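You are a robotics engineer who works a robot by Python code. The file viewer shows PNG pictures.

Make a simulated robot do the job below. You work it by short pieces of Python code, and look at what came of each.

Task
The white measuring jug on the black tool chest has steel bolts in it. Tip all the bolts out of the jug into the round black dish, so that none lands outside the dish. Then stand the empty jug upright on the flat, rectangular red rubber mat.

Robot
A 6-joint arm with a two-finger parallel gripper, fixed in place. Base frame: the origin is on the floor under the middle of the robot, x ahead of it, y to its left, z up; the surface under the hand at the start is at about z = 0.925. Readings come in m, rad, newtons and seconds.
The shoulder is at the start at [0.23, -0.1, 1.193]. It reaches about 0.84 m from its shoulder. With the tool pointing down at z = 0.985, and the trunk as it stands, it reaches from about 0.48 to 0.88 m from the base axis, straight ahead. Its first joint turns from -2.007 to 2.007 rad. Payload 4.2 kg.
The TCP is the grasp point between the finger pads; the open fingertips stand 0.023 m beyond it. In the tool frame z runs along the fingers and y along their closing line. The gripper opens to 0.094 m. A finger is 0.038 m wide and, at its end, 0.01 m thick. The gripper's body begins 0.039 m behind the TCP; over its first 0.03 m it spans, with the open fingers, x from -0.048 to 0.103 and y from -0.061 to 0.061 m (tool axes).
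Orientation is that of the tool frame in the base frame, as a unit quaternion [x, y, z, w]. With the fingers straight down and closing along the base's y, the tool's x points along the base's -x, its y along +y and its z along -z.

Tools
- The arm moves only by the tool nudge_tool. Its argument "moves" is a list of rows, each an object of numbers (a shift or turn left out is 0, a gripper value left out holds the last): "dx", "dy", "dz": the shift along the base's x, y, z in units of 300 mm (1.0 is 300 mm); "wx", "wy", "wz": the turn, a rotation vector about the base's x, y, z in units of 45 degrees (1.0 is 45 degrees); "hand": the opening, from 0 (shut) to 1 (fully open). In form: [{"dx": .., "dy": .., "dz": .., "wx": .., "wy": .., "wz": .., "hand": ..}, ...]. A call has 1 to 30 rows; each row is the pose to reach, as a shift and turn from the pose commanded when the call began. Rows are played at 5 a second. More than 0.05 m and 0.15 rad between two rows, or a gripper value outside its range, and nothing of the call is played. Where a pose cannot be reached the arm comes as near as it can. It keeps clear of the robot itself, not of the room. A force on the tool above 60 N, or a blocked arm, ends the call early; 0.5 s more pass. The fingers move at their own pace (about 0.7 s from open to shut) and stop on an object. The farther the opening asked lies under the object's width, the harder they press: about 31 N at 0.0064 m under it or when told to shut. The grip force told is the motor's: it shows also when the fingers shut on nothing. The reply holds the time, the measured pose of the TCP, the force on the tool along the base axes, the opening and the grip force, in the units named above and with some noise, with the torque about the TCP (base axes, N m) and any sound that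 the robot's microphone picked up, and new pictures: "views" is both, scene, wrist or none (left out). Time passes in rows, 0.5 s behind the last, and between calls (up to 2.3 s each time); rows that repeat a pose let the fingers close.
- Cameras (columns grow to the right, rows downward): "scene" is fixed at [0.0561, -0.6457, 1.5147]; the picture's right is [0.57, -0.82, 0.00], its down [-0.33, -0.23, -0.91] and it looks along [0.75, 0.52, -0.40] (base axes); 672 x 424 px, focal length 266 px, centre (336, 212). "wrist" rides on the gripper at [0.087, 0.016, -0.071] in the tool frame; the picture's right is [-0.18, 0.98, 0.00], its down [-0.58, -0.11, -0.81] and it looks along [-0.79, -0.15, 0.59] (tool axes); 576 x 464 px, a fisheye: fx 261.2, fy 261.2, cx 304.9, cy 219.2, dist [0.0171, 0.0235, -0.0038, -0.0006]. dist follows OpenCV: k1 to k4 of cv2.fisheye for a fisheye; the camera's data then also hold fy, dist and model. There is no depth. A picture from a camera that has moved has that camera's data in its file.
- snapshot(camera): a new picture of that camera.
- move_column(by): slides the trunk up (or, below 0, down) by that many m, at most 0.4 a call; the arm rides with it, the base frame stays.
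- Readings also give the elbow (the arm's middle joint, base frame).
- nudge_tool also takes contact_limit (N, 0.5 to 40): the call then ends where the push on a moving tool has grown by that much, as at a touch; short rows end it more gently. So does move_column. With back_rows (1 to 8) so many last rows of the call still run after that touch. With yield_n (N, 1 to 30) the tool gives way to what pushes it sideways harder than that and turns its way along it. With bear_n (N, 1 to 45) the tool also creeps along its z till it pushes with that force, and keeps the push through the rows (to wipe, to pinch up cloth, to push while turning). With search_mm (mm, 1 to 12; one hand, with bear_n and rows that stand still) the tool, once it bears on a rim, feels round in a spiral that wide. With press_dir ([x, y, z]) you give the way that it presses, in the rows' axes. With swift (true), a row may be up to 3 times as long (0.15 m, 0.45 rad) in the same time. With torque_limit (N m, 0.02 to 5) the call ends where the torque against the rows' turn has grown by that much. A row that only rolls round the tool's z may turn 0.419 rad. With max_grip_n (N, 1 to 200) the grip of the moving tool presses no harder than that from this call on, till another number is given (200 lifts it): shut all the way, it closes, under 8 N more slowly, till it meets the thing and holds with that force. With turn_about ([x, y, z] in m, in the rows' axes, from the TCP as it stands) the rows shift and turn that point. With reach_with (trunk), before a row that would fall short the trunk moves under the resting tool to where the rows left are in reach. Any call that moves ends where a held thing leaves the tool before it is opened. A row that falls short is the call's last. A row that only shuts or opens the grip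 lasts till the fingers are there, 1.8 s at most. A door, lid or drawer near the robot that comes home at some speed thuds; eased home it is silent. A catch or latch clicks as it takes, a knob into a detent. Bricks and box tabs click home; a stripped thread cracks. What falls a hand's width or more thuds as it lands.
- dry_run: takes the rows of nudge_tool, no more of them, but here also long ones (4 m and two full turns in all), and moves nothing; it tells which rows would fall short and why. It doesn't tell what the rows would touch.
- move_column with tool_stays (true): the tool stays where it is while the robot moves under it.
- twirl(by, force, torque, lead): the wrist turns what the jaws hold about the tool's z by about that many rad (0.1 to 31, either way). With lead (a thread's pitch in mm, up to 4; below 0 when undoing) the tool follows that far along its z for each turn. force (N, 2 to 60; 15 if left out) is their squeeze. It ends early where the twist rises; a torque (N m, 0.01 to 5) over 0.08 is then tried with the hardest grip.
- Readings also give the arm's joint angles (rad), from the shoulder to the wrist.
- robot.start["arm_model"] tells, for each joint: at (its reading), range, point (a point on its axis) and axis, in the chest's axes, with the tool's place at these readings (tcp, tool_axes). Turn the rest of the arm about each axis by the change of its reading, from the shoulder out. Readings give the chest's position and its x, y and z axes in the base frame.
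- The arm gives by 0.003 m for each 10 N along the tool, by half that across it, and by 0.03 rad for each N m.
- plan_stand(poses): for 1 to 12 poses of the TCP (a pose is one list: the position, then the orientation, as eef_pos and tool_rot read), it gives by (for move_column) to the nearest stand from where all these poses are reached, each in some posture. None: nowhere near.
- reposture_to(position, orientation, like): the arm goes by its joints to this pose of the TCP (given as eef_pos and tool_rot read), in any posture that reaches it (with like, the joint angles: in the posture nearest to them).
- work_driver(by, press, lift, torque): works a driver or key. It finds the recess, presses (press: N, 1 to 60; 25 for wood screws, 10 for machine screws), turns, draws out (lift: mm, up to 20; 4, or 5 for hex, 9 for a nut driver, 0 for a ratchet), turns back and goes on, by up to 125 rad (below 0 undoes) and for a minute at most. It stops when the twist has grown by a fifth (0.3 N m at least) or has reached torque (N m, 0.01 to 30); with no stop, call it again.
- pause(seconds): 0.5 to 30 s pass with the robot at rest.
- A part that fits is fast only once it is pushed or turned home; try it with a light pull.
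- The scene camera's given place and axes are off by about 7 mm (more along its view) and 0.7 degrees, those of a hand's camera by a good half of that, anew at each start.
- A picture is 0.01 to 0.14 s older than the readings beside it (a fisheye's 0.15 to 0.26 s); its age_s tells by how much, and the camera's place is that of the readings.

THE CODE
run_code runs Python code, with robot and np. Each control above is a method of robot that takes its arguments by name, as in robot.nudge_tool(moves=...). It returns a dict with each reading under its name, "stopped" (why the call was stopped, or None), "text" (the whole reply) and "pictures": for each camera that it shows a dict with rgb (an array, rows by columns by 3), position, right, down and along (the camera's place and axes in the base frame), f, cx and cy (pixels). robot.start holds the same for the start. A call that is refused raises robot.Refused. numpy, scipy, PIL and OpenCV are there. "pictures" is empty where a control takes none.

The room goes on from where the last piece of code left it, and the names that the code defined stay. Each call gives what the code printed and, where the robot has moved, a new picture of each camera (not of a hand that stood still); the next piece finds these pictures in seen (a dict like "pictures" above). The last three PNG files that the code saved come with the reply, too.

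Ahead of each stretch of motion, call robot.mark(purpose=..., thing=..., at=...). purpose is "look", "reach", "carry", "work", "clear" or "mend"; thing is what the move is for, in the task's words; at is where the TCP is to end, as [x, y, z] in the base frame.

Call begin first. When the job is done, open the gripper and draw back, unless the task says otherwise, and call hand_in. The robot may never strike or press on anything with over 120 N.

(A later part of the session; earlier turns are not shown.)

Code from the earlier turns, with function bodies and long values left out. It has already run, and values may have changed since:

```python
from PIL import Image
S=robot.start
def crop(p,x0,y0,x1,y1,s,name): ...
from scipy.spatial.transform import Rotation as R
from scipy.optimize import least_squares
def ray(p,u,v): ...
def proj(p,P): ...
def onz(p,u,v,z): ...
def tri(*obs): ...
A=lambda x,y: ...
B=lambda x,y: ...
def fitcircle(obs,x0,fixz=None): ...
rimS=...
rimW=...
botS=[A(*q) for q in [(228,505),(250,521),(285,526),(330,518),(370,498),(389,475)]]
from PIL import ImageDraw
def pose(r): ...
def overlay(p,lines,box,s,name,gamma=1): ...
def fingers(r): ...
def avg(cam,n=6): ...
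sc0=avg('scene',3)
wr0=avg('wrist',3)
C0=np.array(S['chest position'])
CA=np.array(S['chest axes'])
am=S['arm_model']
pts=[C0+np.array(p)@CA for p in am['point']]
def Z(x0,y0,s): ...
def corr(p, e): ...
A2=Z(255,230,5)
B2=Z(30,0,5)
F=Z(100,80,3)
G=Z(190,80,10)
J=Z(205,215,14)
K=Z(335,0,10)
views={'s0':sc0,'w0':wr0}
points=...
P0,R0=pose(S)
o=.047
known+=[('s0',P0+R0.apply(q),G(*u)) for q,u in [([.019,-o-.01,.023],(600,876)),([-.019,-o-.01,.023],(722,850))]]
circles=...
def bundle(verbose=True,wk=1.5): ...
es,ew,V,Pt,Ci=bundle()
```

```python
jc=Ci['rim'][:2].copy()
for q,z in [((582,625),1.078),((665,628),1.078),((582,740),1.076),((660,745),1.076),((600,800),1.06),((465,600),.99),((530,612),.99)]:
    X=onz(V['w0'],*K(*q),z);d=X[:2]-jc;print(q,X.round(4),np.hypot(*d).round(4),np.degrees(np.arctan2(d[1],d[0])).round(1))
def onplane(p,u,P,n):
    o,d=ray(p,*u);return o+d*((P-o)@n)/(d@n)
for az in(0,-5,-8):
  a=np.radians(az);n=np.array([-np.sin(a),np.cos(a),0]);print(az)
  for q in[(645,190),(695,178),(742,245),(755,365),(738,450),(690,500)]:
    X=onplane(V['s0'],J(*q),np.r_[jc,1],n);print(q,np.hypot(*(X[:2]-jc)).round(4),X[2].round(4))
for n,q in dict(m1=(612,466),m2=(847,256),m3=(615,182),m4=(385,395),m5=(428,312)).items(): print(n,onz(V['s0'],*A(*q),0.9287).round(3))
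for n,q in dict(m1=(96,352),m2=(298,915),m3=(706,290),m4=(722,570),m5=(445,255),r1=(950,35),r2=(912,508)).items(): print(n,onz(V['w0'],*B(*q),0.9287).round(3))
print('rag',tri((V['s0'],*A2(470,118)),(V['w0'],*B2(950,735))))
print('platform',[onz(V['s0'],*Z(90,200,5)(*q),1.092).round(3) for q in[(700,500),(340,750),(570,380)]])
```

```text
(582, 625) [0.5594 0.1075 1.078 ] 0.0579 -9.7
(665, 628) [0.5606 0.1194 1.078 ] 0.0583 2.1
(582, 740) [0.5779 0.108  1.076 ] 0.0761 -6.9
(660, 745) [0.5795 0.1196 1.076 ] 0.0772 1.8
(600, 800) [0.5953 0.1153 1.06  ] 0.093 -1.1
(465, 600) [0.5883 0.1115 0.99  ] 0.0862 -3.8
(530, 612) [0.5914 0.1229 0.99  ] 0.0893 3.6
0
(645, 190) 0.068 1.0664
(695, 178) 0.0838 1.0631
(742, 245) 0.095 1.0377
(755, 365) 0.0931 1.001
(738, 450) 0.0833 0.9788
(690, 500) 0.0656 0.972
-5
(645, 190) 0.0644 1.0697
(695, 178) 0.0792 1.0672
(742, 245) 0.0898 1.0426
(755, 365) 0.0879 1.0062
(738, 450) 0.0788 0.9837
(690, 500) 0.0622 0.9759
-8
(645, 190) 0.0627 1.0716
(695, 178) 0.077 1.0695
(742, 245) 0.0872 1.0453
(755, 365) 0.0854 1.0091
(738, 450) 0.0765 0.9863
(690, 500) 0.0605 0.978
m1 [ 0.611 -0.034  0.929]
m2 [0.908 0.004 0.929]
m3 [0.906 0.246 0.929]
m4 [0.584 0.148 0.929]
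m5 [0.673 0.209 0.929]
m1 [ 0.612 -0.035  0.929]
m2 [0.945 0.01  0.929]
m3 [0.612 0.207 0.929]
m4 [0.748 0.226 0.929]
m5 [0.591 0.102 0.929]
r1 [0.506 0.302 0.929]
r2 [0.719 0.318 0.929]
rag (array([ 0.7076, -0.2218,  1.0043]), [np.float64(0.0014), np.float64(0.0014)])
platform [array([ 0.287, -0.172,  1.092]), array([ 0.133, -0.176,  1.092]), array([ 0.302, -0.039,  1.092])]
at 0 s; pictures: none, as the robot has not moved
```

```python
q0=np.array(am['at']);rng=np.array(am['range']);MP=np.array(am['point']);MA=np.array(am['axis'])
idx=[0,1,3,4,5,6]
def fk(q,h=0,allp=False):
    Rm=np.eye(3);t=np.zeros(3);ps=[]
    for k,i in enumerate(idx):
        ps.append(Rm@MP[i]+t)
        Ri=R.from_rotvec(MA[i]/np.linalg.norm(MA[i])*(q[k]-q0[i])).as_matrix()
        t=t+Rm@(MP[i]-Ri@MP[i]);Rm=Rm@Ri
    P=C0+(Rm@am['tcp']+t)@CA+[0,0,h];M=CA.T@Rm@np.array(am['tool_axes']).T
    if allp: return C0+np.array(ps)@CA+[0,0,h]
    return P,R.from_matrix(M)
def ik(P,Rt,qs,h=0):
    def r(q):
        p,m=fk(q,h);return np.r_[p-P,.2*(m*Rt.inv()).as_rotvec()]
    s=least_squares(r,np.clip(qs,rng[idx,0]+1e-3,rng[idx,1]-1e-3),bounds=(rng[idx,0],rng[idx,1]));return s.x,np.linalg.norm(s.fun)
Rdown=R.from_quat([0,1,0,0])
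Rz=lambda d:R.from_euler('z',d,degrees=True);Ry=lambda d:R.from_euler('y',d,degrees=True)
ZT=.9268;H=.161;RG=.091;ZG=.112
def tool_from_jug(Pj,Rj,a): return Pj+Rj.apply([RG,0,ZG]),Rj*Ry(a)*Rdown
def jug_from_lip(L,az,th):
    Rj=Rz(az)*Ry(-th);return np.array(L)-Rj.apply([-.054,0,H]),Rj
dc=Ci['dish'][:2].copy()
for h in(0,.1,.2):
 for a in(45,58):
  print('h',h,'a',a)
  q,e=ik(*tool_from_jug(np.r_[jc,ZT],Rz(-3),a),q0[idx],h);print(' grasp',q.round(2),round(e,3));qg=q
  for az in(60,90,110):
    q=qg;u=Rz(az).apply([1,0,0])[:2]
    for th in(20,60,90,120,140):
        L=np.r_[dc+u*.035,.99+max(0,H*np.cos(np.radians(th)))*.8]
        q,e=ik(*tool_from_jug(*jug_from_lip(L,az,th),a),q,h);print('   ',az,th,q.round(2),round(e,3))
  for az in(60,90,110,130):
    q,e=ik(*tool_from_jug(np.r_[.70,.125,ZT],Rz(az),a),qg,h);print(' place',az,q.round(2),round(e,3))
```

```text
h 0 a 45
 grasp [-0.26  1.07  1.33 -1.27  1.34  1.48] 0.0
    60 20 [-0.2   0.92  1.21 -1.47  1.88  0.75] 0.071
    60 60 [ 0.01  0.21  2.19 -0.28  0.6  -0.89] 0.0
    60 90 [ 0.58  0.33  2.43 -0.83  0.3  -1.33] 0.0
    60 120 [ 1.05  0.68  2.43 -1.28  0.52 -1.69] 0.0
    60 140 [ 1.23  0.99  2.35 -1.47  0.68 -1.78] 0.013
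    90 20 [-0.41  0.79  1.48 -1.47  1.95  0.55] 0.13
    90 60 [-0.02  0.09  2.35 -0.34  0.67 -1.34] 0.0
    90 90 [ 0.56  0.37  2.36 -0.88  0.68 -1.65] 0.0
    90 120 [ 0.89  0.79  2.1  -1.46  0.91 -1.5 ] 0.0
    90 140 [ 1.03  0.96  2.11 -1.47  0.93 -1.62] 0.059
    110 20 [-0.54  0.66  1.69 -1.47  1.98  0.41] 0.175
    110 60 [ 0.   -0.    2.47 -0.34  0.74 -1.71] 0.0
    110 90 [ 0.53  0.39  2.31 -0.84  0.92 -1.89] 0.0
    110 120 [ 0.78  0.81  2.   -1.47  1.12 -1.53] 0.023
    110 140 [ 0.88  0.96  1.99 -1.47  1.11 -1.59] 0.087
 place 60 [-0.53  1.44  0.31 -0.63  2.01  0.15] 0.054
 place 90 [-0.59  1.4   0.41 -1.22  2.01  0.33] 0.05
 place 110 [-0.63  1.39  0.45 -1.47  2.01  0.29] 0.064
 place 130 [-0.64  1.4   0.4  -1.47  2.01  0.  ] 0.1
h 0 a 58
 grasp [-0.23  1.13  1.33 -1.47  1.31  1.65] 0.033
    60 20 [-0.24  0.95  1.27 -1.47  2.01  0.86] 0.045
    60 60 [ 0.05  0.71  1.31 -1.47  1.54  0.36] 0.115
    60 90 [ 0.43  0.23  2.39 -0.61  0.39 -1.2 ] 0.0
    60 120 [ 0.99  0.51  2.44 -1.12  0.5  -1.62] 0.0
    60 140 [ 1.2   0.85  2.34 -1.36  0.66 -1.73] 0.0
    90 20 [-0.46  0.82  1.53 -1.47  2.01  0.69] 0.113
    90 60 [-0.22  0.08  2.33 -0.05  0.73 -1.32] 0.0
    90 90 [ 0.43  0.25  2.37 -0.66  0.66 -1.63] 0.0
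    90 120 [ 0.85  0.63  2.15 -1.23  0.91 -1.6 ] 0.0
    90 140 [ 0.99  0.9   2.03 -1.47  0.96 -1.54] 0.028
    110 20 [-0.62  0.7   1.74 -1.47  2.01  0.6 ] 0.164
    110 60 [-0.23 -0.05  2.48 -0.05  0.72 -1.66] 0.0
    110 90 [ 0.42  0.25  2.36 -0.61  0.84 -1.94] 0.0
    110 120 [ 0.75  0.72  1.97 -1.37  1.15 -1.55] 0.0
    110 140 [ 0.85  0.91  1.91 -1.47  1.14 -1.55] 0.055
 place 60 [-0.54  1.39  0.46 -0.63  2.01  0.19] 0.088
 place 90 [-0.6   1.37  0.52 -1.17  2.01  0.34] 0.091
 place 110 [-0.64  1.36  0.54 -1.47  2.01  0.36] 0.105
 place 130 [-0.66  1.38  0.46 -1.47  2.01  0.07] 0.135
h 0.1 a 45
 grasp [-0.29  1.2   1.36 -0.8   1.23  1.02] 0.0
    60 20 [-0.2   1.22  1.01 -1.47  1.88  0.79] 0.093
    60 60 [ 0.    0.44  2.27 -0.24  0.28 -0.97] 0.0
    60 90 [ 0.57  0.66  2.46 -0.79  0.05 -1.58] 0.0
    60 120 [ 1.04  1.    2.36 -1.17  0.43 -1.94] 0.0
    60 140 [ 1.21  1.3   2.13 -1.45  0.68 -1.87] 0.0
    90 20 [-0.42  1.15  1.26 -1.47  1.96  0.62] 0.157
    90 60 [-0.03  0.37  2.45 -0.27  0.31 -1.45] 0.0
    90 90 [ 0.54  0.66  2.38 -0.74  0.45 -1.9 ] 0.0
    90 120 [ 0.88  1.03  2.05 -1.24  0.86 -1.79] 0.0
    90 140 [ 1.01  1.25  1.9  -1.47  0.95 -1.66] 0.038
    110 20 [-0.56  1.09  1.46 -1.47  2.01  0.53] 0.207
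    110 60 [-0.02  0.31  2.57 -0.26  0.34 -1.82] 0.001
    110 90 [ 0.49  0.66  2.33 -0.65  0.68 -2.14] 0.0
    110 120 [ 0.76  1.09  1.86 -1.37  1.12 -1.66] 0.0
    110 140 [ 0.87  1.23  1.79 -1.47  1.13 -1.62] 0.065
 place 60 [-0.53  1.68  0.09 -0.64  2.01  0.16] 0.061
 place 90 [-0.59  1.67  0.14 -1.22  2.01  0.32] 0.053
 place 110 [-0.62  1.69  0.12 -1.47  2.01  0.28] 0.064
 place 130 [-0.64  1.73  0.03 -1.47  2.01 -0.02] 0.095
h 0.1 a 58
 grasp [-0.23  1.4   1.1  -1.47  1.32  1.64] 0.021
    60 20 [-0.25  1.24  1.08 -1.47  2.01  0.9 ] 0.065
    60 60 [ 0.03  1.02  1.13 -1.47  1.55  0.37] 0.148
    60 90 [ 0.42  0.54  2.44 -0.56  0.08 -1.39] 0.0
    60 120 [ 0.98  0.83  2.41 -1.    0.34 -1.89] 0.0
    60 140 [ 1.19  1.14  2.22 -1.24  0.61 -1.94] 0.0
    90 20 [-0.47  1.16  1.32 -1.47  2.01  0.77] 0.137
    90 60 [-0.04  0.91  1.39 -1.47  1.55 -0.08] 0.182
    90 90 [ 0.41  0.54  2.42 -0.55  0.37 -1.83] 0.0
    90 120 [ 0.83  0.87  2.14 -1.    0.79 -1.9 ] 0.0
    90 140 [ 0.98  1.2   1.82 -1.47  0.97 -1.59] 0.004
    110 20 [-0.64  1.11  1.51 -1.47  2.01  0.72] 0.193
    110 60 [-0.03  0.82  1.57 -1.47  1.55 -0.44] 0.206
    110 90 [ 0.39  0.54  2.41 -0.47  0.54 -2.13] 0.0
    110 120 [ 0.72  0.9   1.99 -1.01  1.05 -1.94] 0.0
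    110 140 [ 0.84  1.19  1.72 -1.47  1.15 -1.58] 0.031
 place 60 [-0.54  1.62  0.25 -0.65  2.01  0.21] 0.091
 place 90 [-0.6   1.62  0.29 -1.18  2.01  0.36] 0.092
 place 110 [-0.64  1.64  0.25 -1.47  2.01  0.36] 0.105
 place 130 [-0.65  1.73  0.03 -1.47  2.01  0.02] 0.132
h 0.2 a 45
 grasp [-0.3   1.44  1.18 -0.7   1.18  0.92] 0.0
    60 20 [-0.4   1.    1.81  0.33  0.67 -0.81] 0.0
    60 60 [ 0.    0.74  2.26 -0.23  0.01 -1.03] 0.0
    60 90 [ 0.57  1.01  2.36 -0.79 -0.12 -1.76] 0.0
    60 120 [ 1.04  1.3   2.17 -1.13  0.37 -2.06] 0.0
    60 140 [ 1.21  1.59  1.85 -1.44  0.68 -1.88] 0.0
    90 20 [-0.65  0.91  2.2   0.36  0.3  -0.98] 0.0
    90 60 [-0.04  0.71  2.43 -0.26 -0.01 -1.54] 0.0
    90 90 [ 0.53  0.98  2.29 -0.68  0.27 -2.05] 0.0
    90 120 [ 0.87  1.29  1.89 -1.13  0.82 -1.93] 0.0
    90 140 [ 1.    1.52  1.64 -1.47  0.95 -1.66] 0.034
    110 20 [-0.82  0.9   2.47  0.39 -0.02 -1.05] 0.0
    110 60 [-0.02  0.7   2.55 -0.25 -0.02 -1.92] 0.0
    110 90 [ 0.48  0.97  2.25 -0.57  0.49 -2.28] 0.0
    110 120 [ 0.75  1.32  1.71 -1.2   1.09 -1.85] 0.0
    110 140 [ 0.86  1.49  1.54 -1.47  1.13 -1.62] 0.059
 place 60 [-0.52  1.83  0.03 -0.59  1.87  0.13] 0.087
 place 90 [-0.6   1.85  0.03 -1.3   2.01  0.43] 0.077
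 place 110 [-0.63  1.86  0.03 -1.47  2.01  0.33] 0.077
 place 130 [-0.66  1.87  0.03 -1.47  2.01  0.07] 0.102
h 0.2 a 58
 grasp [-0.24  1.62  0.92 -1.27  1.31  1.44] 0.024
    60 20 [-0.25  1.55  0.77 -1.47  2.01  0.91] 0.069
    60 60 [ 0.02  1.39  0.81 -1.47  1.57  0.39] 0.163
    60 90 [ 0.42  0.88  2.37 -0.56 -0.15 -1.54] 0.0
    60 120 [ 0.97  1.16  2.27 -0.96  0.24 -2.05] 0.0
    60 140 [ 1.19  1.42  2.   -1.2   0.58 -2.02] 0.0
    90 20 [-0.47  1.52  1.   -1.47  2.01  0.79] 0.144
    90 60 [-0.06  1.31  1.07 -1.47  1.56 -0.06] 0.202
    90 90 [ 0.4   0.88  2.36 -0.51  0.13 -1.96] 0.0
    90 120 [ 0.82  1.14  2.02 -0.9   0.69 -2.06] 0.0
    90 140 [ 0.97  1.48  1.58 -1.44  0.97 -1.64] 0.0
    110 20 [-0.64  1.52  1.17 -1.47  2.01  0.75] 0.2
    110 60 [-0.06  1.27  1.24 -1.47  1.57 -0.42] 0.23
    110 90 [ 0.38  0.87  2.35 -0.43  0.29 -2.25] 0.0
    110 120 [ 0.7   1.15  1.88 -0.85  0.95 -2.13] 0.0
    110 140 [ 0.83  1.47  1.46 -1.47  1.16 -1.59] 0.023
 place 60 [-0.54  1.84  0.04 -0.65  2.01  0.22] 0.111
 place 90 [-0.6   1.86  0.03 -1.17  2.01  0.35] 0.106
 place 110 [-0.64  1.87  0.03 -1.47  2.01  0.37] 0.111
 place 130 [-0.67  1.88  0.03 -1.47  2.01  0.13] 0.135
at 0 s; pictures: none, as the robot has not moved
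```

```python
for h in(0,.1,.15,.2):
 for a in(30,40,45,50):
  q,e=ik(*tool_from_jug(np.r_[jc,ZT],Rz(-3),a),q0[idx],h);print('h',h,'a',a,' grasp',q.round(2),round(e,3))
  for az in(90,105,120):
    q,e=ik(*tool_from_jug(np.r_[.69,.125,ZT],Rz(az),a),np.array([-.8,1.2,1.2,.8,.8,-1.8]),h);print('     place',az,q.round(2),round(e,3))
def rows_to(r,poses,hands=None):
    P,Rt=r if isinstance(r,tuple) else pose(r);out=[]
    for i,(p,m) in enumerate(poses):
        d=(p-P)/.3;w=(m*Rt.inv()).as_rotvec()/(np.pi/4)
        row=dict(dx=d[0],dy=d[1],dz=d[2],wx=w[0],wy=w[1],wz=w[2])
        if hands is not None: row['hand']=hands[i]
        out.append({k:float(v) for k,v in row.items()})
    return out
a=45;u=Rz(70).apply([1,0,0])[:2]
key=[tool_from_jug(np.r_[jc,ZT],Rz(-3),a),tool_from_jug(np.r_[.5,.06,ZT+.04],Rz(45),a)]+[tool_from_jug(*jug_from_lip(np.r_[dc+u*.035,z],70,th),a) for th,z in[(60,1.06),(90,.99),(125,.98)]]+[tool_from_jug(np.r_[.69,.125,ZT],Rz(115),a)]
print(robot.dry_run(moves=rows_to(S,key))['text'])
print(robot.plan_stand(poses=[list(map(float,np.r_[p,m.as_quat()])) for p,m in key]))
```

```text
h 0 a 30  grasp [-0.36  0.81  1.66 -0.47  1.11  0.79] 0.0
     place 90 [-0.84  1.23  0.8   1.26  1.21 -1.92] 0.015
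     place 105 [-0.87  1.07  1.13  0.97  1.05 -1.79] 0.0
     place 120 [-0.89  0.92  1.46  0.75  0.82 -1.75] 0.0
h 0 a 40  grasp [-0.3   0.94  1.5  -0.84  1.27  1.09] 0.0
     place 90 [-0.88  1.27  0.77  1.44  1.12 -2.07] 0.036
     place 105 [-0.93  1.27  0.82  1.47  1.04 -2.23] 0.006
     place 120 [-0.96  1.01  1.36  1.02  0.82 -1.89] 0.0
h 0 a 45  grasp [-0.26  1.07  1.33 -1.27  1.34  1.48] 0.0
     place 90 [-0.89  1.28  0.8   1.47  1.07 -2.07] 0.047
     place 105 [-0.95  1.26  0.87  1.47  0.98 -2.2 ] 0.015
     place 120 [-0.99  1.07  1.3   1.15  0.81 -1.97] 0.0
h 0 a 50  grasp [-0.24  1.13  1.28 -1.47  1.34  1.67] 0.011
     place 90 [-0.9   1.27  0.85  1.47  1.03 -2.05] 0.057
     place 105 [-0.96  1.25  0.92  1.47  0.92 -2.16] 0.025
     place 120 [-1.01  1.13  1.22  1.29  0.79 -2.06] 0.0
h 0.1 a 30  grasp [-0.37  1.02  1.62 -0.36  0.95  0.67] 0.0
     place 90 [-0.83  1.43  0.69  1.1   1.19 -1.75] 0.007
     place 105 [-0.86  1.24  1.13  0.78  0.94 -1.58] 0.0
     place 120 [-0.88  1.11  1.42  0.65  0.69 -1.61] 0.0
h 0.1 a 40  grasp [-0.32  1.13  1.47 -0.6   1.14  0.85] 0.0
     place 90 [-0.87  1.46  0.7   1.26  1.12 -1.86] 0.031
     place 105 [-0.93  1.49  0.67  1.37  1.03 -2.12] 0.002
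     place 120 [-0.95  1.21  1.31  0.9   0.73 -1.73] 0.0
h 0.1 a 45  grasp [-0.29  1.2   1.36 -0.8   1.23  1.02] 0.0
     place 90 [-0.89  1.47  0.69  1.33  1.08 -1.91] 0.042
     place 105 [-0.95  1.52  0.65  1.45  0.98 -2.16] 0.011
     place 120 [-0.98  1.27  1.24  1.03  0.74 -1.8 ] 0.0
h 0.1 a 50  grasp [-0.25  1.36  1.13 -1.31  1.33  1.5 ] 0.0
     place 90 [-0.9   1.49  0.68  1.41  1.03 -1.97] 0.053
     place 105 [-0.96  1.52  0.69  1.47  0.93 -2.15] 0.02
     place 120 [-1.01  1.34  1.14  1.17  0.74 -1.9 ] 0.0
h 0.15 a 30  grasp [-0.38  1.14  1.56 -0.34  0.89  0.64] 0.0
     place 90 [-0.82  1.54  0.62  1.02  1.17 -1.67] 0.008
     place 105 [-0.85  1.35  1.06  0.74  0.91 -1.53] 0.0
     place 120 [-0.88  1.23  1.36  0.63  0.65 -1.58] 0.0
h 0.15 a 40  grasp [-0.33  1.24  1.4  -0.55  1.1   0.8 ] 0.0
     place 90 [-0.86  1.55  0.64  1.16  1.1  -1.76] 0.032
     place 105 [-0.93  1.59  0.62  1.28  1.01 -2.01] 0.004
     place 120 [-0.95  1.33  1.24  0.87  0.7  -1.68] 0.0
h 0.15 a 45  grasp [-0.3   1.31  1.29 -0.73  1.2   0.95] 0.0
     place 90 [-0.88  1.56  0.64  1.23  1.07 -1.81] 0.043
     place 105 [-0.95  1.61  0.61  1.34  0.97 -2.05] 0.014
     place 120 [-0.98  1.39  1.15  1.    0.72 -1.76] 0.0
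h 0.15 a 50  grasp [-0.26  1.45  1.08 -1.15  1.31  1.34] 0.0
     place 90 [-0.9   1.58  0.64  1.3   1.03 -1.86] 0.055
     place 105 [-0.96  1.63  0.6   1.41  0.92 -2.09] 0.023
     place 120 [-1.01  1.47  1.03  1.15  0.74 -1.87] 0.0
h 0.2 a 30  grasp [-0.38  1.27  1.48 -0.32  0.85  0.63] 0.0
     place 90 [-0.82  1.64  0.55  0.93  1.14 -1.58] 0.011
     place 105 [-0.85  1.48  0.94  0.73  0.89 -1.52] 0.0
     place 120 [-0.88  1.35  1.27  0.61  0.62 -1.55] 0.0
h 0.2 a 40  grasp [-0.33  1.37  1.3  -0.52  1.07  0.77] 0.0
     place 90 [-0.86  1.65  0.58  1.06  1.08 -1.66] 0.036
     place 105 [-0.92  1.68  0.57  1.18  0.99 -1.91] 0.009
     place 120 [-0.95  1.46  1.12  0.86  0.69 -1.67] 0.0
h 0.2 a 45  grasp [-0.3   1.44  1.18 -0.7   1.18  0.92] 0.0
     place 90 [-0.87  1.66  0.59  1.13  1.05 -1.71] 0.048
     place 105 [-0.94  1.7   0.57  1.24  0.95 -1.94] 0.019
     place 120 [-0.98  1.53  1.01  1.    0.72 -1.76] 0.0
h 0.2 a 50  grasp [-0.26  1.61  0.9  -1.2   1.32  1.39] 0.001
     place 90 [-0.89  1.67  0.6   1.2   1.02 -1.75] 0.06
     place 105 [-0.96  1.72  0.56  1.3   0.91 -1.98] 0.029
     place 120 [-1.01  1.63  0.84  1.18  0.75 -1.91] 0.0
would fall short: row 2, 3, 4, 5, 6 (row 2: the arm can't take that pose from this posture; short by 0.041 m and 0.681 rad; another posture of the arm reaches the last pose; with reach_with the robot looks for a place from which the rows are in reach)
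{'stopped': None, 'text': 'by: 0.1', 'by': 0.1, 'pictures': {}}
at 0 s; pictures: scene, wrist
```

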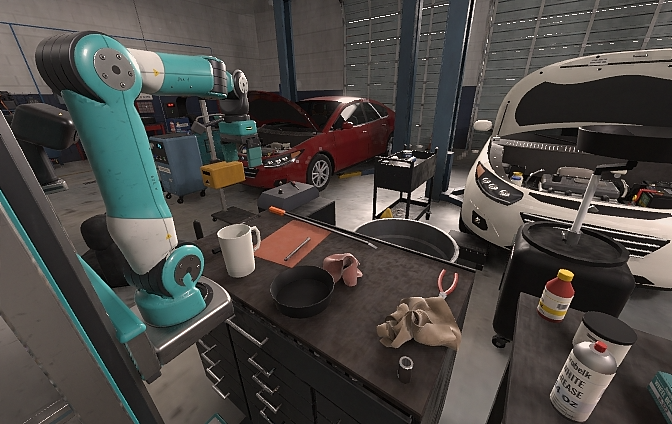

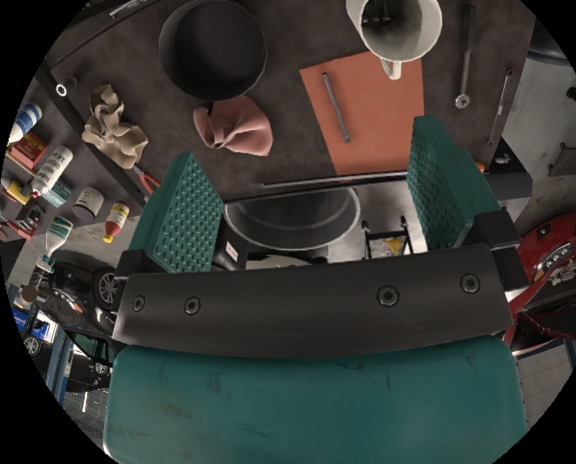

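```python
from scipy.interpolate import PchipInterpolator as PC
def lip_of(Pj,az,th=0): return np.array(Pj)+(Rz(az)*Ry(-th)).apply([-.054,0,H])
def path(keys,ts):
    f=PC([k[0] for k in keys],np.array([k[1:] for k in keys],float));return f(ts)
def check(states,q,h,a,every=3):
    for i,s in enumerate(states):
        Pj,Rj=jug_from_lip(s[:3],s[3],s[4]);P,Rt=tool_from_jug(Pj,Rj,a);qn,e=ik(P,Rt,q,h)
        t=np.linspace(0,2*np.pi,48);J_=np.concatenate([Pj+Rj.apply(np.c_[(.049+.005*f)*np.cos(t),(.049+.005*f)*np.sin(t),0*t+H*f]) for f in np.linspace(0,1,25)])
        rim=np.c_[dc[0]+.099*np.cos(np.linspace(0,6.3,150)),dc[1]+.099*np.sin(np.linspace(0,6.3,150)),np.full(150,.977)]
        cam=P+Rt.apply([[x,y,z] for x in(.08,.12) for y in(-.005,.016,.035) for z in(-.055,-.08,-.105)])
        D=lambda X:np.linalg.norm(X[:,None]-rim[None],axis=2).min().round(3)
        if i%every==0 or e>1e-3 or i==len(states)-1: print(i,s.round(3),P.round(3),qn.round(2),round(e,3),'dq',np.abs(qn-q).max().round(2),'jug-table',(J_[:,2].min()-ZT).round(3),'jug-rim',D(J_),'cam-rim',D(cam),(cam[:,2].min()).round(3))
        q=qn
    return q
np.set_printoptions(suppress=True,linewidth=200)
a=42;h=.15;AZ=70;u=Rz(AZ).apply([1,0,0])[:2];Lp=dc+.033*u
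L0=lip_of(np.r_[jc,ZT],-3)
keys=[(0,*L0,-3,0),(4,*(L0+[0,0,.03]),-3,0),(13,*lip_of([.52,.06,ZT+.05],42,15),42,15),(22,*(Lp+.015*u),1.06,AZ,55),(30,*Lp,.995,AZ,88),(36,*Lp,.985,AZ,110),(42,*Lp,.99,AZ,130)]
q,_=ik(*tool_from_jug(np.r_[jc,ZT],Rz(-3),a),q0[idx],h)
q=check(path(keys,np.arange(43)),q,h,a)
keys=[(0,*Lp,.99,AZ,130),(7,*(Lp+.01*u),1.04,AZ+3,90),(16,*lip_of([.61,.05,1.02],100,35),100,35),(24,*lip_of([.70,.125,ZT+.03],122),122,0),(28,*lip_of([.70,.125,ZT],122),122,0)]
q=check(path(keys,np.arange(29)),q,h,a)
```

```text
0 [ 0.448  0.12   1.088 -3.     0.   ] [0.593 0.112 1.039] [-0.32  1.27  1.36 -0.61  1.14  0.85] 0.0 dq 0.0 jug-table 0.0 jug-rim 0.14 cam-rim 0.243 1.133
3 [ 0.448  0.12   1.115 -3.     0.   ] [0.593 0.112 1.066] [-0.31  1.21  1.4  -0.64  1.16  0.88] 0.0 dq 0.02 jug-table 0.027 jug-rim 0.141 cam-rim 0.261 1.16
6 [0.448 0.109 1.118 1.353 1.055] [0.594 0.113 1.072] [-0.34  1.18  1.41 -0.57  1.18  0.78] 0.0 dq 0.08 jug-table 0.03 jug-rim 0.135 cam-rim 0.264 1.166
9 [ 0.449  0.065  1.118 18.499  5.752] [0.59  0.113 1.084] [-0.46  1.09  1.5  -0.21  1.17  0.3 ] 0.0 dq 0.18 jug-table 0.032 jug-rim 0.111 cam-rim 0.264 1.176
12 [ 0.45   0.012  1.118 37.426 12.57 ] [0.571 0.105 1.102] [-0.57  0.96  1.7   0.08  0.99 -0.14] 0.0 dq 0.11 jug-table 0.036 jug-rim 0.087 cam-rim 0.259 1.189
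15 [ 0.462 -0.034  1.113 50.174 21.503] [0.56  0.083 1.121] [-0.58  0.81  1.92  0.14  0.75 -0.37] 0.0 dq 0.09 jug-table 0.039 jug-rim 0.07 cam-rim 0.25 1.201
18 [ 0.502 -0.085  1.093 62.112 35.435] [0.57  0.044 1.137] [-0.45  0.67  2.13  0.08  0.43 -0.67] 0.0 dq 0.11 jug-table 0.038 jug-rim 0.053 cam-rim 0.229 1.201
21 [ 0.535 -0.122  1.068 69.419 50.489] [ 0.581 -0.     1.148] [-0.18  0.6   2.26 -0.13  0.21 -1.  ] 0.0 dq 0.1 jug-table 0.042 jug-rim 0.043 cam-rim 0.21 1.185
24 [ 0.537 -0.133  1.043 70.    63.515] [ 0.574 -0.031  1.151] [ 0.06  0.61  2.35 -0.36  0.07 -1.24] 0.0 dq 0.09 jug-table 0.049 jug-rim 0.036 cam-rim 0.191 1.158
27 [ 0.534 -0.139  1.014 70.    76.028] [ 0.563 -0.061  1.143] [ 0.33  0.7   2.4  -0.59  0.02 -1.53] 0.0 dq 0.1 jug-table 0.053 jug-rim 0.023 cam-rim 0.157 1.121
30 [ 0.533 -0.141  0.995 70.    88.   ] [ 0.551 -0.09   1.138] [ 0.56  0.83  2.4  -0.78  0.09 -1.78] 0.0 dq 0.07 jug-table 0.068 jug-rim 0.018 cam-rim 0.123 1.09
33 [ 0.533 -0.141  0.988 70.    99.285] [ 0.541 -0.118  1.139] [ 0.75  0.95  2.35 -0.93  0.25 -1.92] 0.0 dq 0.06 jug-table 0.061 jug-rim 0.024 cam-rim 0.097 1.068
36 [  0.533  -0.141   0.985  70.    110.   ] [ 0.532 -0.145  1.138] [ 0.89  1.07  2.26 -1.05  0.42 -1.98] 0.0 dq 0.06 jug-table 0.058 jug-rim 0.032 cam-rim 0.074 1.047
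39 [  0.533  -0.141   0.986  70.    120.244] [ 0.522 -0.17   1.136] [ 1.    1.19  2.14 -1.18  0.58 -1.95] 0.0 dq 0.05 jug-table 0.059 jug-rim 0.043 cam-rim 0.055 1.03
42 [  0.533  -0.141   0.99   70.    130.   ] [ 0.514 -0.194  1.133] [ 1.08  1.33  2.01 -1.35  0.71 -1.86] 0.0 dq 0.06 jug-table 0.063 jug-rim 0.054 cam-rim 0.039 1.015
0 [  0.533  -0.141   0.99   70.    130.   ] [ 0.514 -0.194  1.133] [ 1.08  1.33  2.01 -1.35  0.71 -1.86] 0.0 dq 0.0 jug-table 0.063 jug-rim 0.054 cam-rim 0.039 1.015
3 [  0.533  -0.139   1.01   70.646 113.162] [ 0.53  -0.15   1.163] [ 0.92  1.03  2.26 -1.1   0.49 -1.94] 0.0 dq 0.09 jug-table 0.083 jug-rim 0.057 cam-rim 0.093 1.067
6 [ 0.535 -0.134  1.032 72.299 95.87 ] [ 0.546 -0.102  1.181] [ 0.67  0.77  2.39 -0.9   0.28 -1.81] 0.0 dq 0.1 jug-table 0.106 jug-rim 0.063 cam-rim 0.147 1.117
9 [ 0.546 -0.126  1.06  76.296 77.68 ] [ 0.564 -0.05   1.191] [ 0.31  0.57  2.38 -0.64  0.2  -1.51] 0.0 dq 0.13 jug-table 0.104 jug-rim 0.073 cam-rim 0.204 1.166
12 [ 0.58  -0.113  1.095 85.919 58.386] [0.588 0.005 1.193] [-0.09  0.51  2.22 -0.3   0.35 -1.3 ] 0.0 dq 0.12 jug-table 0.088 jug-rim 0.089 cam-rim 0.236 1.212
15 [ 0.622 -0.093  1.119 96.881 40.32 ] [0.604 0.049 1.175] [-0.39  0.6   2.06  0.03  0.49 -1.31] 0.0 dq 0.11 jug-table 0.073 jug-rim 0.094 cam-rim 0.258 1.233
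18 [  0.661  -0.049   1.121 106.663  23.813] [0.618 0.097 1.134] [-0.65  0.8   1.88  0.35  0.55 -1.39] 0.0 dq 0.11 jug-table 0.049 jug-rim 0.105 cam-rim 0.263 1.212
21 [  0.707   0.033   1.12  117.055   7.5  ] [0.638 0.167 1.09 ] [-0.87  1.09  1.53  0.71  0.65 -1.58] 0.0 dq 0.13 jug-table 0.034 jug-rim 0.161 cam-rim 0.293 1.181
24 [  0.729   0.079   1.118 122.      0.   ] [0.652 0.202 1.069] [-0.95  1.27  1.26  0.93  0.69 -1.76] 0.0 dq 0.04 jug-table 0.03 jug-rim 0.198 cam-rim 0.317 1.163
27 [  0.729   0.079   1.098 122.      0.   ] [0.652 0.202 1.049] [-0.95  1.32  1.23  0.92  0.68 -1.75] 0.0 dq 0.02 jug-table 0.01 jug-rim 0.197 cam-rim 0.305 1.143
28 [  0.729   0.079   1.088 122.      0.   ] [0.652 0.202 1.039] [-0.95  1.35  1.21  0.91  0.67 -1.74] 0.0 dq 0.03 jug-table -0.0 jug-rim 0.197 cam-rim 0.3 1.133
at 0 s; pictures: none, as the robot has not moved
```

```python
robot.mark(purpose="reach",thing="white measuring jug",at=[0.593,0.112,1.039])
r=robot.move_column(by=0.15,tool_stays=True);print(r['text'])
print(fk(np.array(r['joint angles'])[idx],r['chest position'][2]-C0[2])[0])
k1=[(4,*(L0+[0,0,.03]),-3,0),(13,*lip_of([.52,.06,ZT+.05],42,15),42,15),(22,*(Lp+.015*u),1.06,AZ,55),(30,*Lp,.995,AZ,88),(36,*Lp,.985,AZ,110)]
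key=[tool_from_jug(np.r_[jc,ZT],Rz(-3),a)]+[tool_from_jug(*jug_from_lip(k[1:4],k[4],k[5]),a) for k in k1+keys]
print(robot.dry_run(moves=rows_to(r,key))['text'])
```

```text
time_s: 2.9
eef_pos: [0.4956, -0.0045, 1.3606]
tool_rot: [0.0, 1.0, 0.002, 0.001]
force: [-0.1, -0.6, 0.1]
ft_torque: [-0.01, 0.0, 0.01]
opening: 0.0939
finger_force: 0.1
joint angles: [-0.307, 0.019, 0.0, 2.234, -0.014, 0.901, 0.318]
elbow: [0.2692, -0.0887, 1.6929]
trunk travel left (down, up): [-0.938, 0.052]
chest position: [0.2072, 0.0012, 1.3518]
chest axes: [[0.9999, 0.0001, 0.0173], [-0.0001, 1.0, 0.0001], [-0.0173, -0.0001, 0.9999]]
[ 0.51962787 -0.00367868  1.34808438]
every row is in reach
at 3 s; pictures: scene, wrist
```

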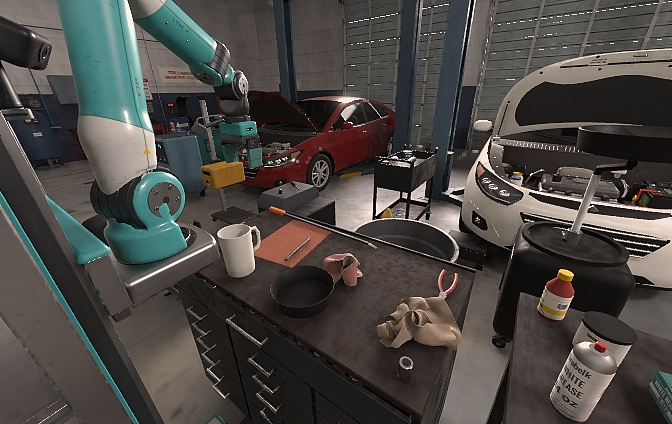

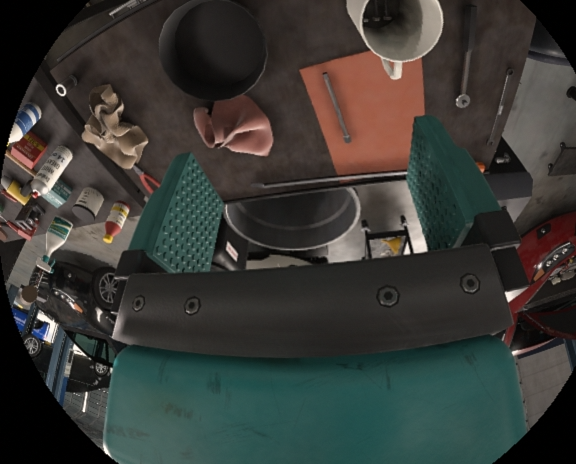

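```python
from scipy.spatial.transform import Slerp
def ease(n): 
    t=np.arange(1,n+1)/n;return t*t*(3-2*t)
def line(r,P1,R1,n):
    P,Rt=pose(r);sl=Slerp([0,1],R.concatenate([Rt,R1]))
    return [(P+(np.array(P1)-P)*s,sl(s)) for s in ease(n)]
robot.mark(purpose="reach",thing="white measuring jug",at=[0.593,0.112,1.039])
ps=line(r,[.565,.105,1.175],Rz(-3)*Ry(30)*Rdown,9)
r=robot.nudge_tool(moves=rows_to(r,ps,list(1-.45*ease(9))));print(r['text'])
r1=r;wr1=avg('wrist',4);sc1=avg('scene',3)
def circ(c): 
    t=np.linspace(0,2*np.pi,60);return np.c_[c[0]+c[3]*np.cos(t),c[1]+c[3]*np.sin(t),0*t+c[2]]
overlay(corr(wr1,ew),[circ(Ci['rim']),circ(Ci['dish'])]+fingers(r),(60,0,500,330),3,'a.png',.8)
overlay(wr1,[],(235,15,435,235),6,'b.png',.6)
overlay(corr(sc1,es),fingers(r),(190,140,300,290),8,'c.png')
```

```text
time_s: 5.9
eef_pos: [0.5675, 0.1077, 1.1763]
tool_rot: [0.025, 0.966, 0.007, -0.258]
force: [0.6, -0.2, 0.3]
ft_torque: [0.0, 0.01, -0.02]
opening: 0.0531
finger_force: 0.1
joint angles: [-0.356, 0.862, 0.0, 1.682, -0.433, 1.059, 0.738]
elbow: [0.5021, 0.0004, 1.5443]
joints allow a turn about the tool's z of: [2.269, -3.665]
trunk travel left (down, up): [-0.938, 0.052]
chest position: [0.2072, 0.0013, 1.3517]
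chest axes: [[0.9999, 0.0001, 0.0173], [-0.0001, 1.0, 0.0], [-0.0173, 0.0, 0.9999]]
at 6 s; pictures: scene, wrist, a.png, b.png, c.png
```

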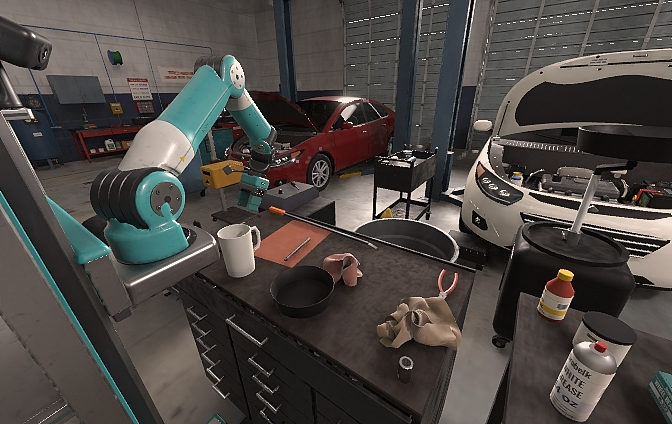

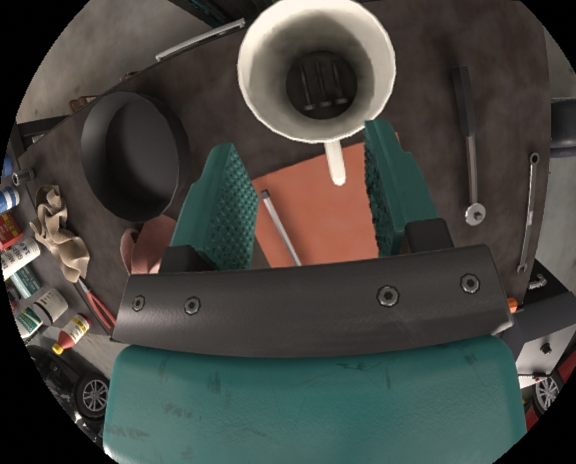

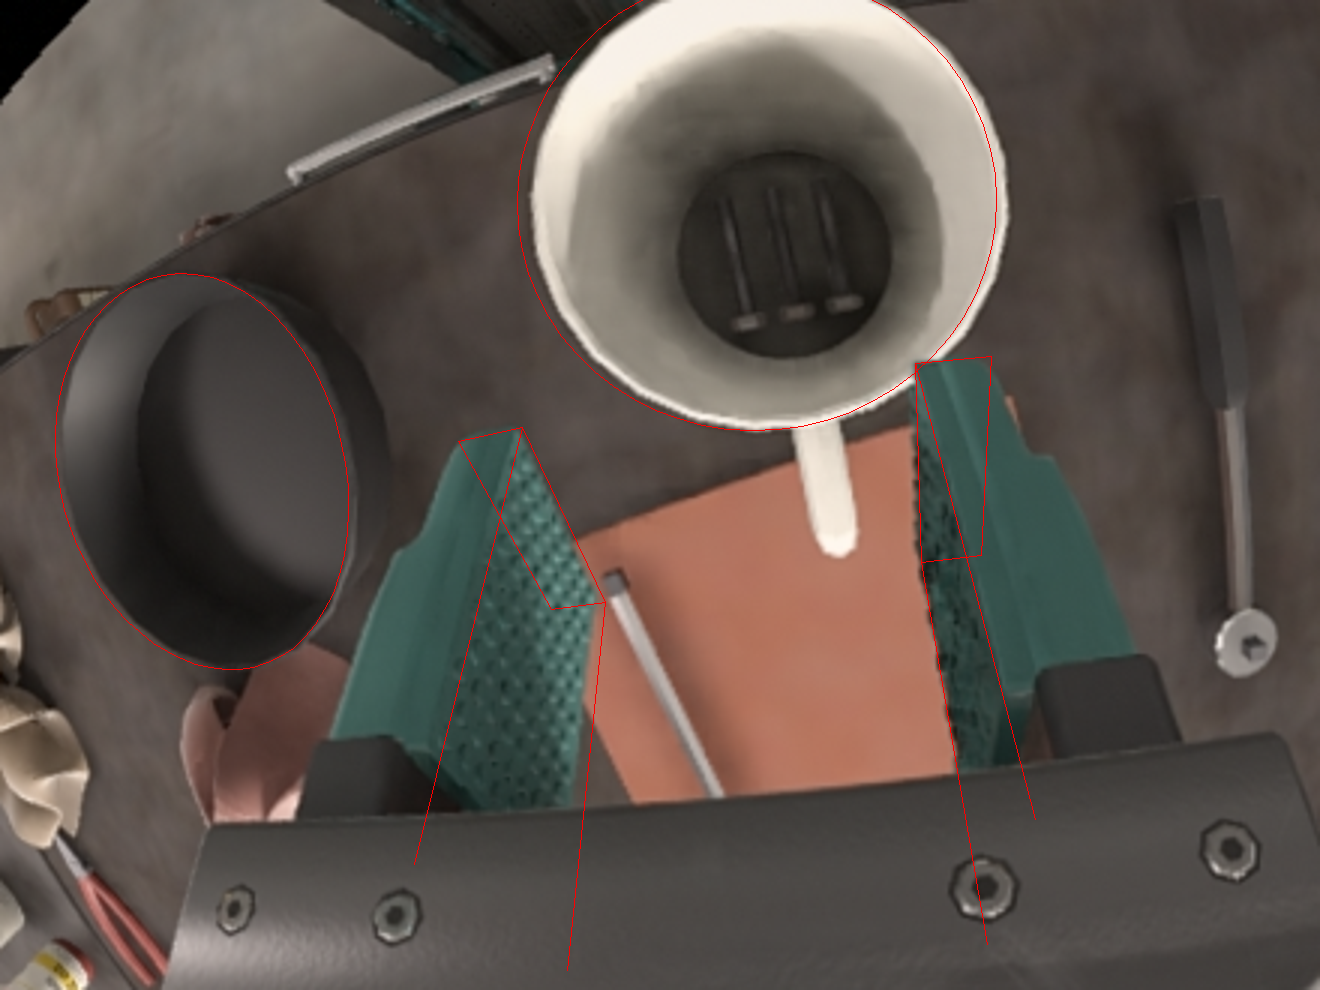

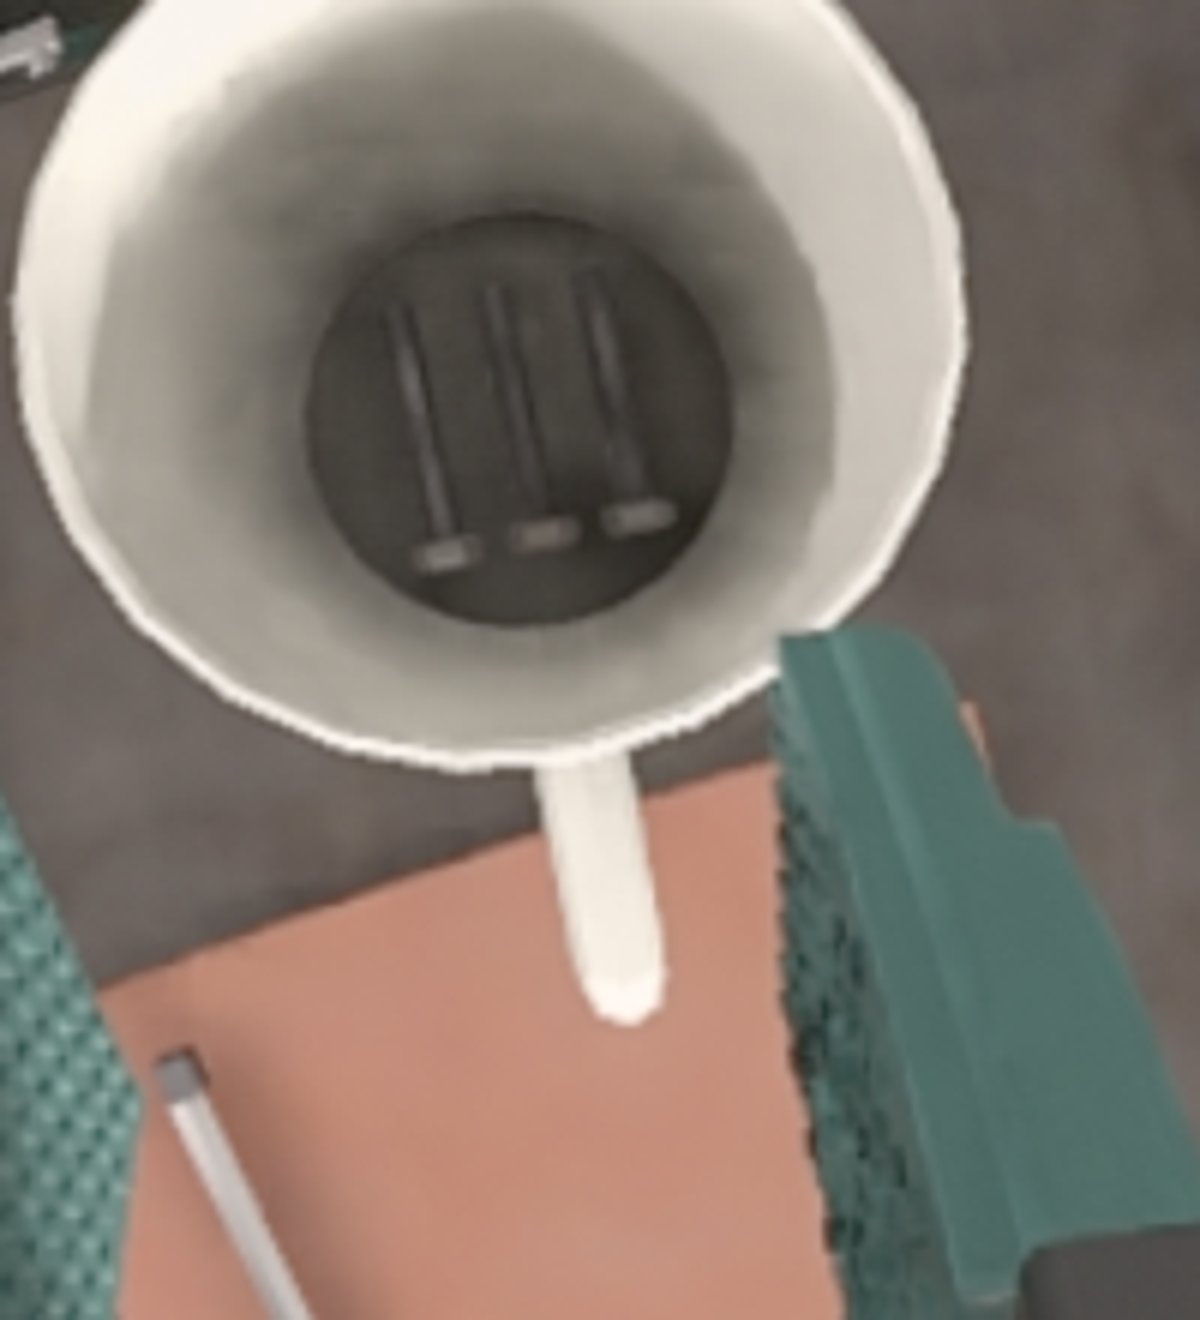

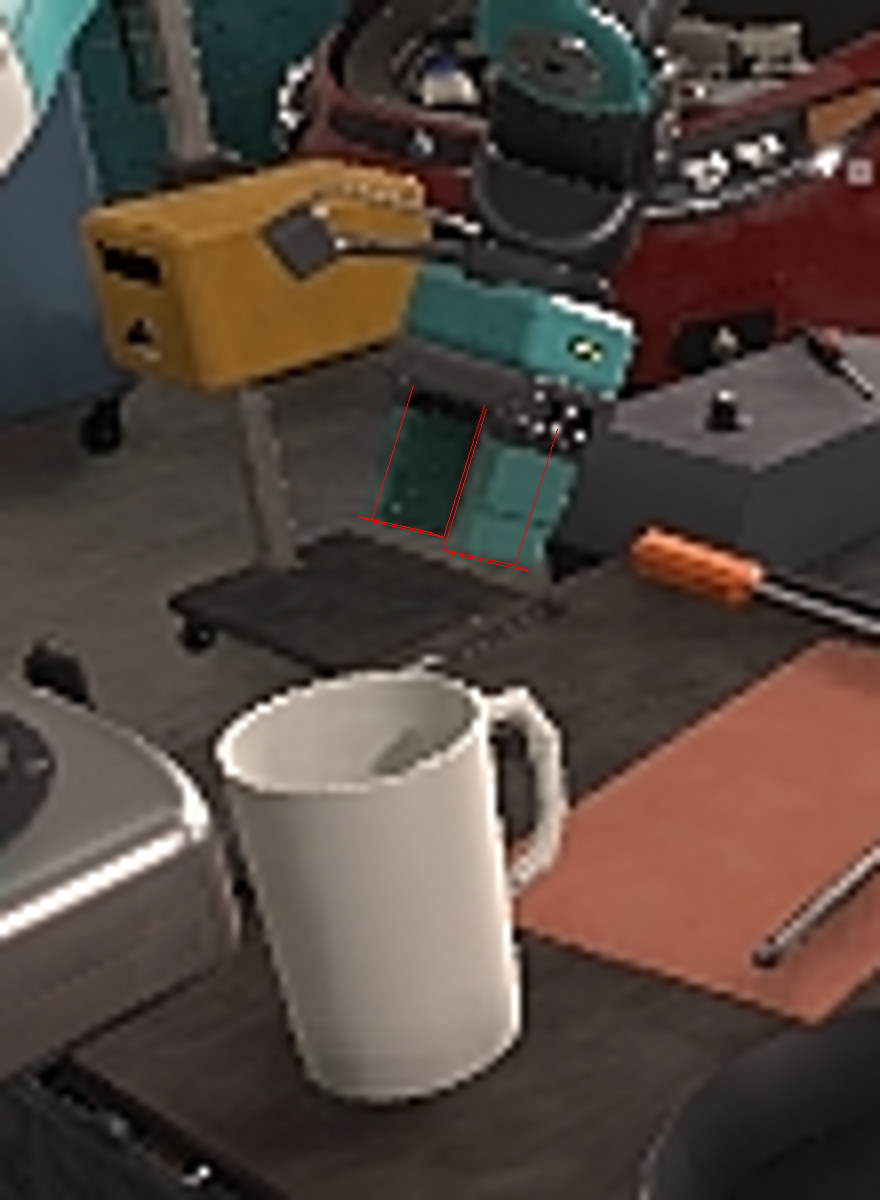

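```python
W=Z(60,0,3);W2=Z(235,15,6);G2=Z(190,140,8)
views['w1']=wr1
points['bar1'].append(('w1',W2(178,1055)))
points['ratchet']=[('w0',B(912,508)),('w1',W(1246,643))]
points['sock'].append(('w1',(15.5,179.5)))
circles['rim'][0].extend([('w1',W2(*q)) for q in[(147,0),(35,180),(14,310),(50,490),(140,625),(300,735),(470,772),(650,743),(770,680),(880,583),(945,430),(968,320),(945,170),(885,55),(835,0)]])
P1,R1=pose(r1);o=.0531/2
known+=[('w1',P1+R1.apply(q),W(*u)) for q,u in [([.019,-o,.023],(520,429)),([-.019,-o,.023],(603,598)),([.019,o,.023],(916,362))]]
known+=[('s0',P1+R1.apply(q),G2(*u)) for q,u in [([.019,-o-.01,.023],(463,553)),([-.019,-o-.01,.023],(537,568))]]
es,ew,V,Pt,Ci=bundle()
jc=Ci['rim'][:2].copy();dc=Ci['dish'][:2].copy();ZT=Ci['bot'][2]
for q,z in [((537,775),1.072),((630,755),1.072),((560,880),1.068),((648,860),1.068),((580,980),1.043),((666,965),1.043),((628,1025),1.043)]:
    X=onz(V['w1'],*W2(*q),z);d=X[:2]-jc;print(q,X.round(4),np.hypot(*d).round(4),np.degrees(np.arctan2(d[1],d[0])).round(1))
for az in(-2,-3,-4):
  aa=np.radians(az);n=np.array([-np.sin(aa),np.cos(aa),0]);print(az)
  for q in[(645,190),(695,178),(742,245),(755,365),(738,450),(690,500)]:
    X=onplane(V['s0'],J(*q),np.r_[jc,1],n);print(q,np.hypot(*(X[:2]-jc)).round(4),X[2].round(4))
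```

```text
mat1 [ 0.612  -0.0319  0.924 ] [ 0.2 -0.1  0.  -0.1]
bar1 [0.6241 0.0158 0.9322] [-0.5  0.5  0.3 -0.2 -0.2  0.4]
bar2 [0.8039 0.0464 0.9328] [ 0.2  0.2  0.1 -0. ]
sock [ 0.4537 -0.5368  0.9685] [-0.   0.1  0.2 -0.1 -0.2  0.1]
pry [ 0.9077 -0.1911  0.9317] [ 0.  -0.1 -0.  -0. ]
plier [ 0.7832 -0.5361  0.9263] [-0.2  0.  -0.2  0.3]
spray [ 0.6418 -0.8547  1.0499] [-0.3  0.5 -0.1  0.9]
cap [ 0.9599 -0.8268  1.012 ] [ 0.  -0.1  0.  -0.1]
ratchet [0.7041 0.3079 0.9519] [ 0. -0. -0.  0.]
known w0 [ 0.4 -1.3]
known w0 [ 1.  -0.4]
known w0 [-1.9 -1.9]
known w0 [-0.8  2.9]
known s0 [ 0.5 -0.1]
known s0 [-0.5 -0.6]
known w1 [ 0.9 -0.6]
known w1 [0.8 1.2]
known w1 [-0.5  0.3]
known s0 [-0.3 -0.1]
known s0 [-0.5 -0.1]
rim [0.5024 0.1209 1.0841 0.0549] [ 0.1 -0.3 -0.2 -0.3 -0.5 -0.1  0.2  0.  -0.  -0.2  0.1  0.3  0.7  0.3 -0.  -0.7 -0.5  0.3  0.7  0.1 -0.1 -0.4 -0.7 -0.2 -0.  -0.1 -0.2 -0.1  0.3  0.3 -0.1 -0.5  0.6 -1.   0.3  0.5  0.4 -0.1]
bot [0.5021 0.1212 0.9223 0.0492] [ 0.4  0.2  0.2  0.2  0.2 -0.  -0.2 -0.2 -0.1]
dish [ 0.5213 -0.1709  0.9715  0.0992] [ 0.1  0.5  0.2  0.1  0.2 -0.8 -0.4  0.2  0.1  0.1 -0.1 -0.  -0.8  0.2  0.3 -1.1 -0.9  1.9 -0.1 -0.2 -0.4  0.7  0.2  0.5 -0.5]
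dishb [ 0.5205 -0.1713  0.9271  0.0843] [ 0.5 -0.1 -0.3  0.2  0.5 -0.1 -0.6 -0.4  1.   1.3 -0.7 -1. ]
[-0.009  -0.0156  0.0167 -0.002   0.0017 -0.012  -0.0017  0.0054  0.0083 -0.0002  0.0018  0.0128] 31.149281910448718
(537, 775) [0.5594 0.1149 1.072 ] 0.0573 -6.0
(630, 755) [0.5591 0.1268 1.072 ] 0.057 6.0
(560, 880) [0.574 0.115 1.068] 0.0719 -4.7
(648, 860) [0.5735 0.1267 1.068 ] 0.0713 4.7
(580, 980) [0.5944 0.1141 1.043 ] 0.0923 -4.2
(666, 965) [0.5945 0.1271 1.043 ] 0.0923 3.8
(628, 1025) [0.6027 0.1199 1.043 ] 0.1003 -0.6
-2
(645, 190) 0.0668 1.0645
(695, 178) 0.0822 1.0614
(742, 245) 0.0931 1.0361
(755, 365) 0.0911 0.9994
(738, 450) 0.0814 0.9769
(690, 500) 0.064 0.9697
-3
(645, 190) 0.066 1.0652
(695, 178) 0.0813 1.0623
(742, 245) 0.0921 1.0371
(755, 365) 0.0901 1.0004
(738, 450) 0.0805 0.9778
(690, 500) 0.0634 0.9704
-4
(645, 190) 0.0654 1.0658
(695, 178) 0.0804 1.0631
(742, 245) 0.0911 1.0381
(755, 365) 0.0891 1.0014
(738, 450) 0.0796 0.9788
(690, 500) 0.0627 0.9712
at 6 s; pictures: none, as the robot has not moved
```

```python
RG=.094;ZG=.1005;H=.162;a=42
Pg,Rg=tool_from_jug(np.r_[jc,ZT],Rz(0),a);print(Pg)
robot.mark(purpose="reach",thing="white measuring jug",at=[float(x) for x in Pg])
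P,Rt=pose(r);Cc=np.array([.62,.124,1.12]);sl=Slerp([0,1],R.concatenate([Rt,Rg]))
ps=[((1-s)**2*P+2*s*(1-s)*Cc+s*s*Pg,sl(1-(1-s)**2)) for s in ease(10)]
r=robot.nudge_tool(moves=rows_to(r,ps));print(r['text'])
r2=r;wr2=avg('wrist',2);sc2=avg('scene',3)
P,Rt=pose(r)
hl=np.array([[jc[0]+x,jc[1],z] for x,z in[(.055,1.064),(.083,1.06),(.094,1.035),(.093,.998),(.083,.975)]])
overlay(corr(wr2,ew),[circ(Ci['rim']),hl,[P],P+Rt.apply([[.019,0,.023],[.019,0,-.02]])]+fingers(r),(100,0,500,300),3,'a.png')
overlay(corr(sc2,es),fingers(r),(205,175,315,290),9,'c.png')
```

```text
[0.59637408 0.12086754 1.02279636]
time_s: 8.9
eef_pos: [0.5953, 0.1188, 1.0208]
tool_rot: [-0.002, 0.935, 0.001, -0.354]
force: [-0.4, -0.5, -0.1]
ft_torque: [-0.01, 0.0, 0.02]
opening: 0.0531
finger_force: 0.1
joint angles: [-0.319, 1.424, 0.0, 1.121, -0.703, 1.237, 0.909]
elbow: [0.5637, 0.0102, 1.3602]
joints allow a turn about the tool's z of: [2.094, -3.84]
trunk travel left (down, up): [-0.938, 0.052]
chest position: [0.2072, 0.0014, 1.3517]
chest axes: [[0.9999, 0.0001, 0.0173], [-0.0001, 1.0, 0.0], [-0.0173, 0.0, 0.9999]]
at 9 s; pictures: scene, wrist, a.png, c.png
```

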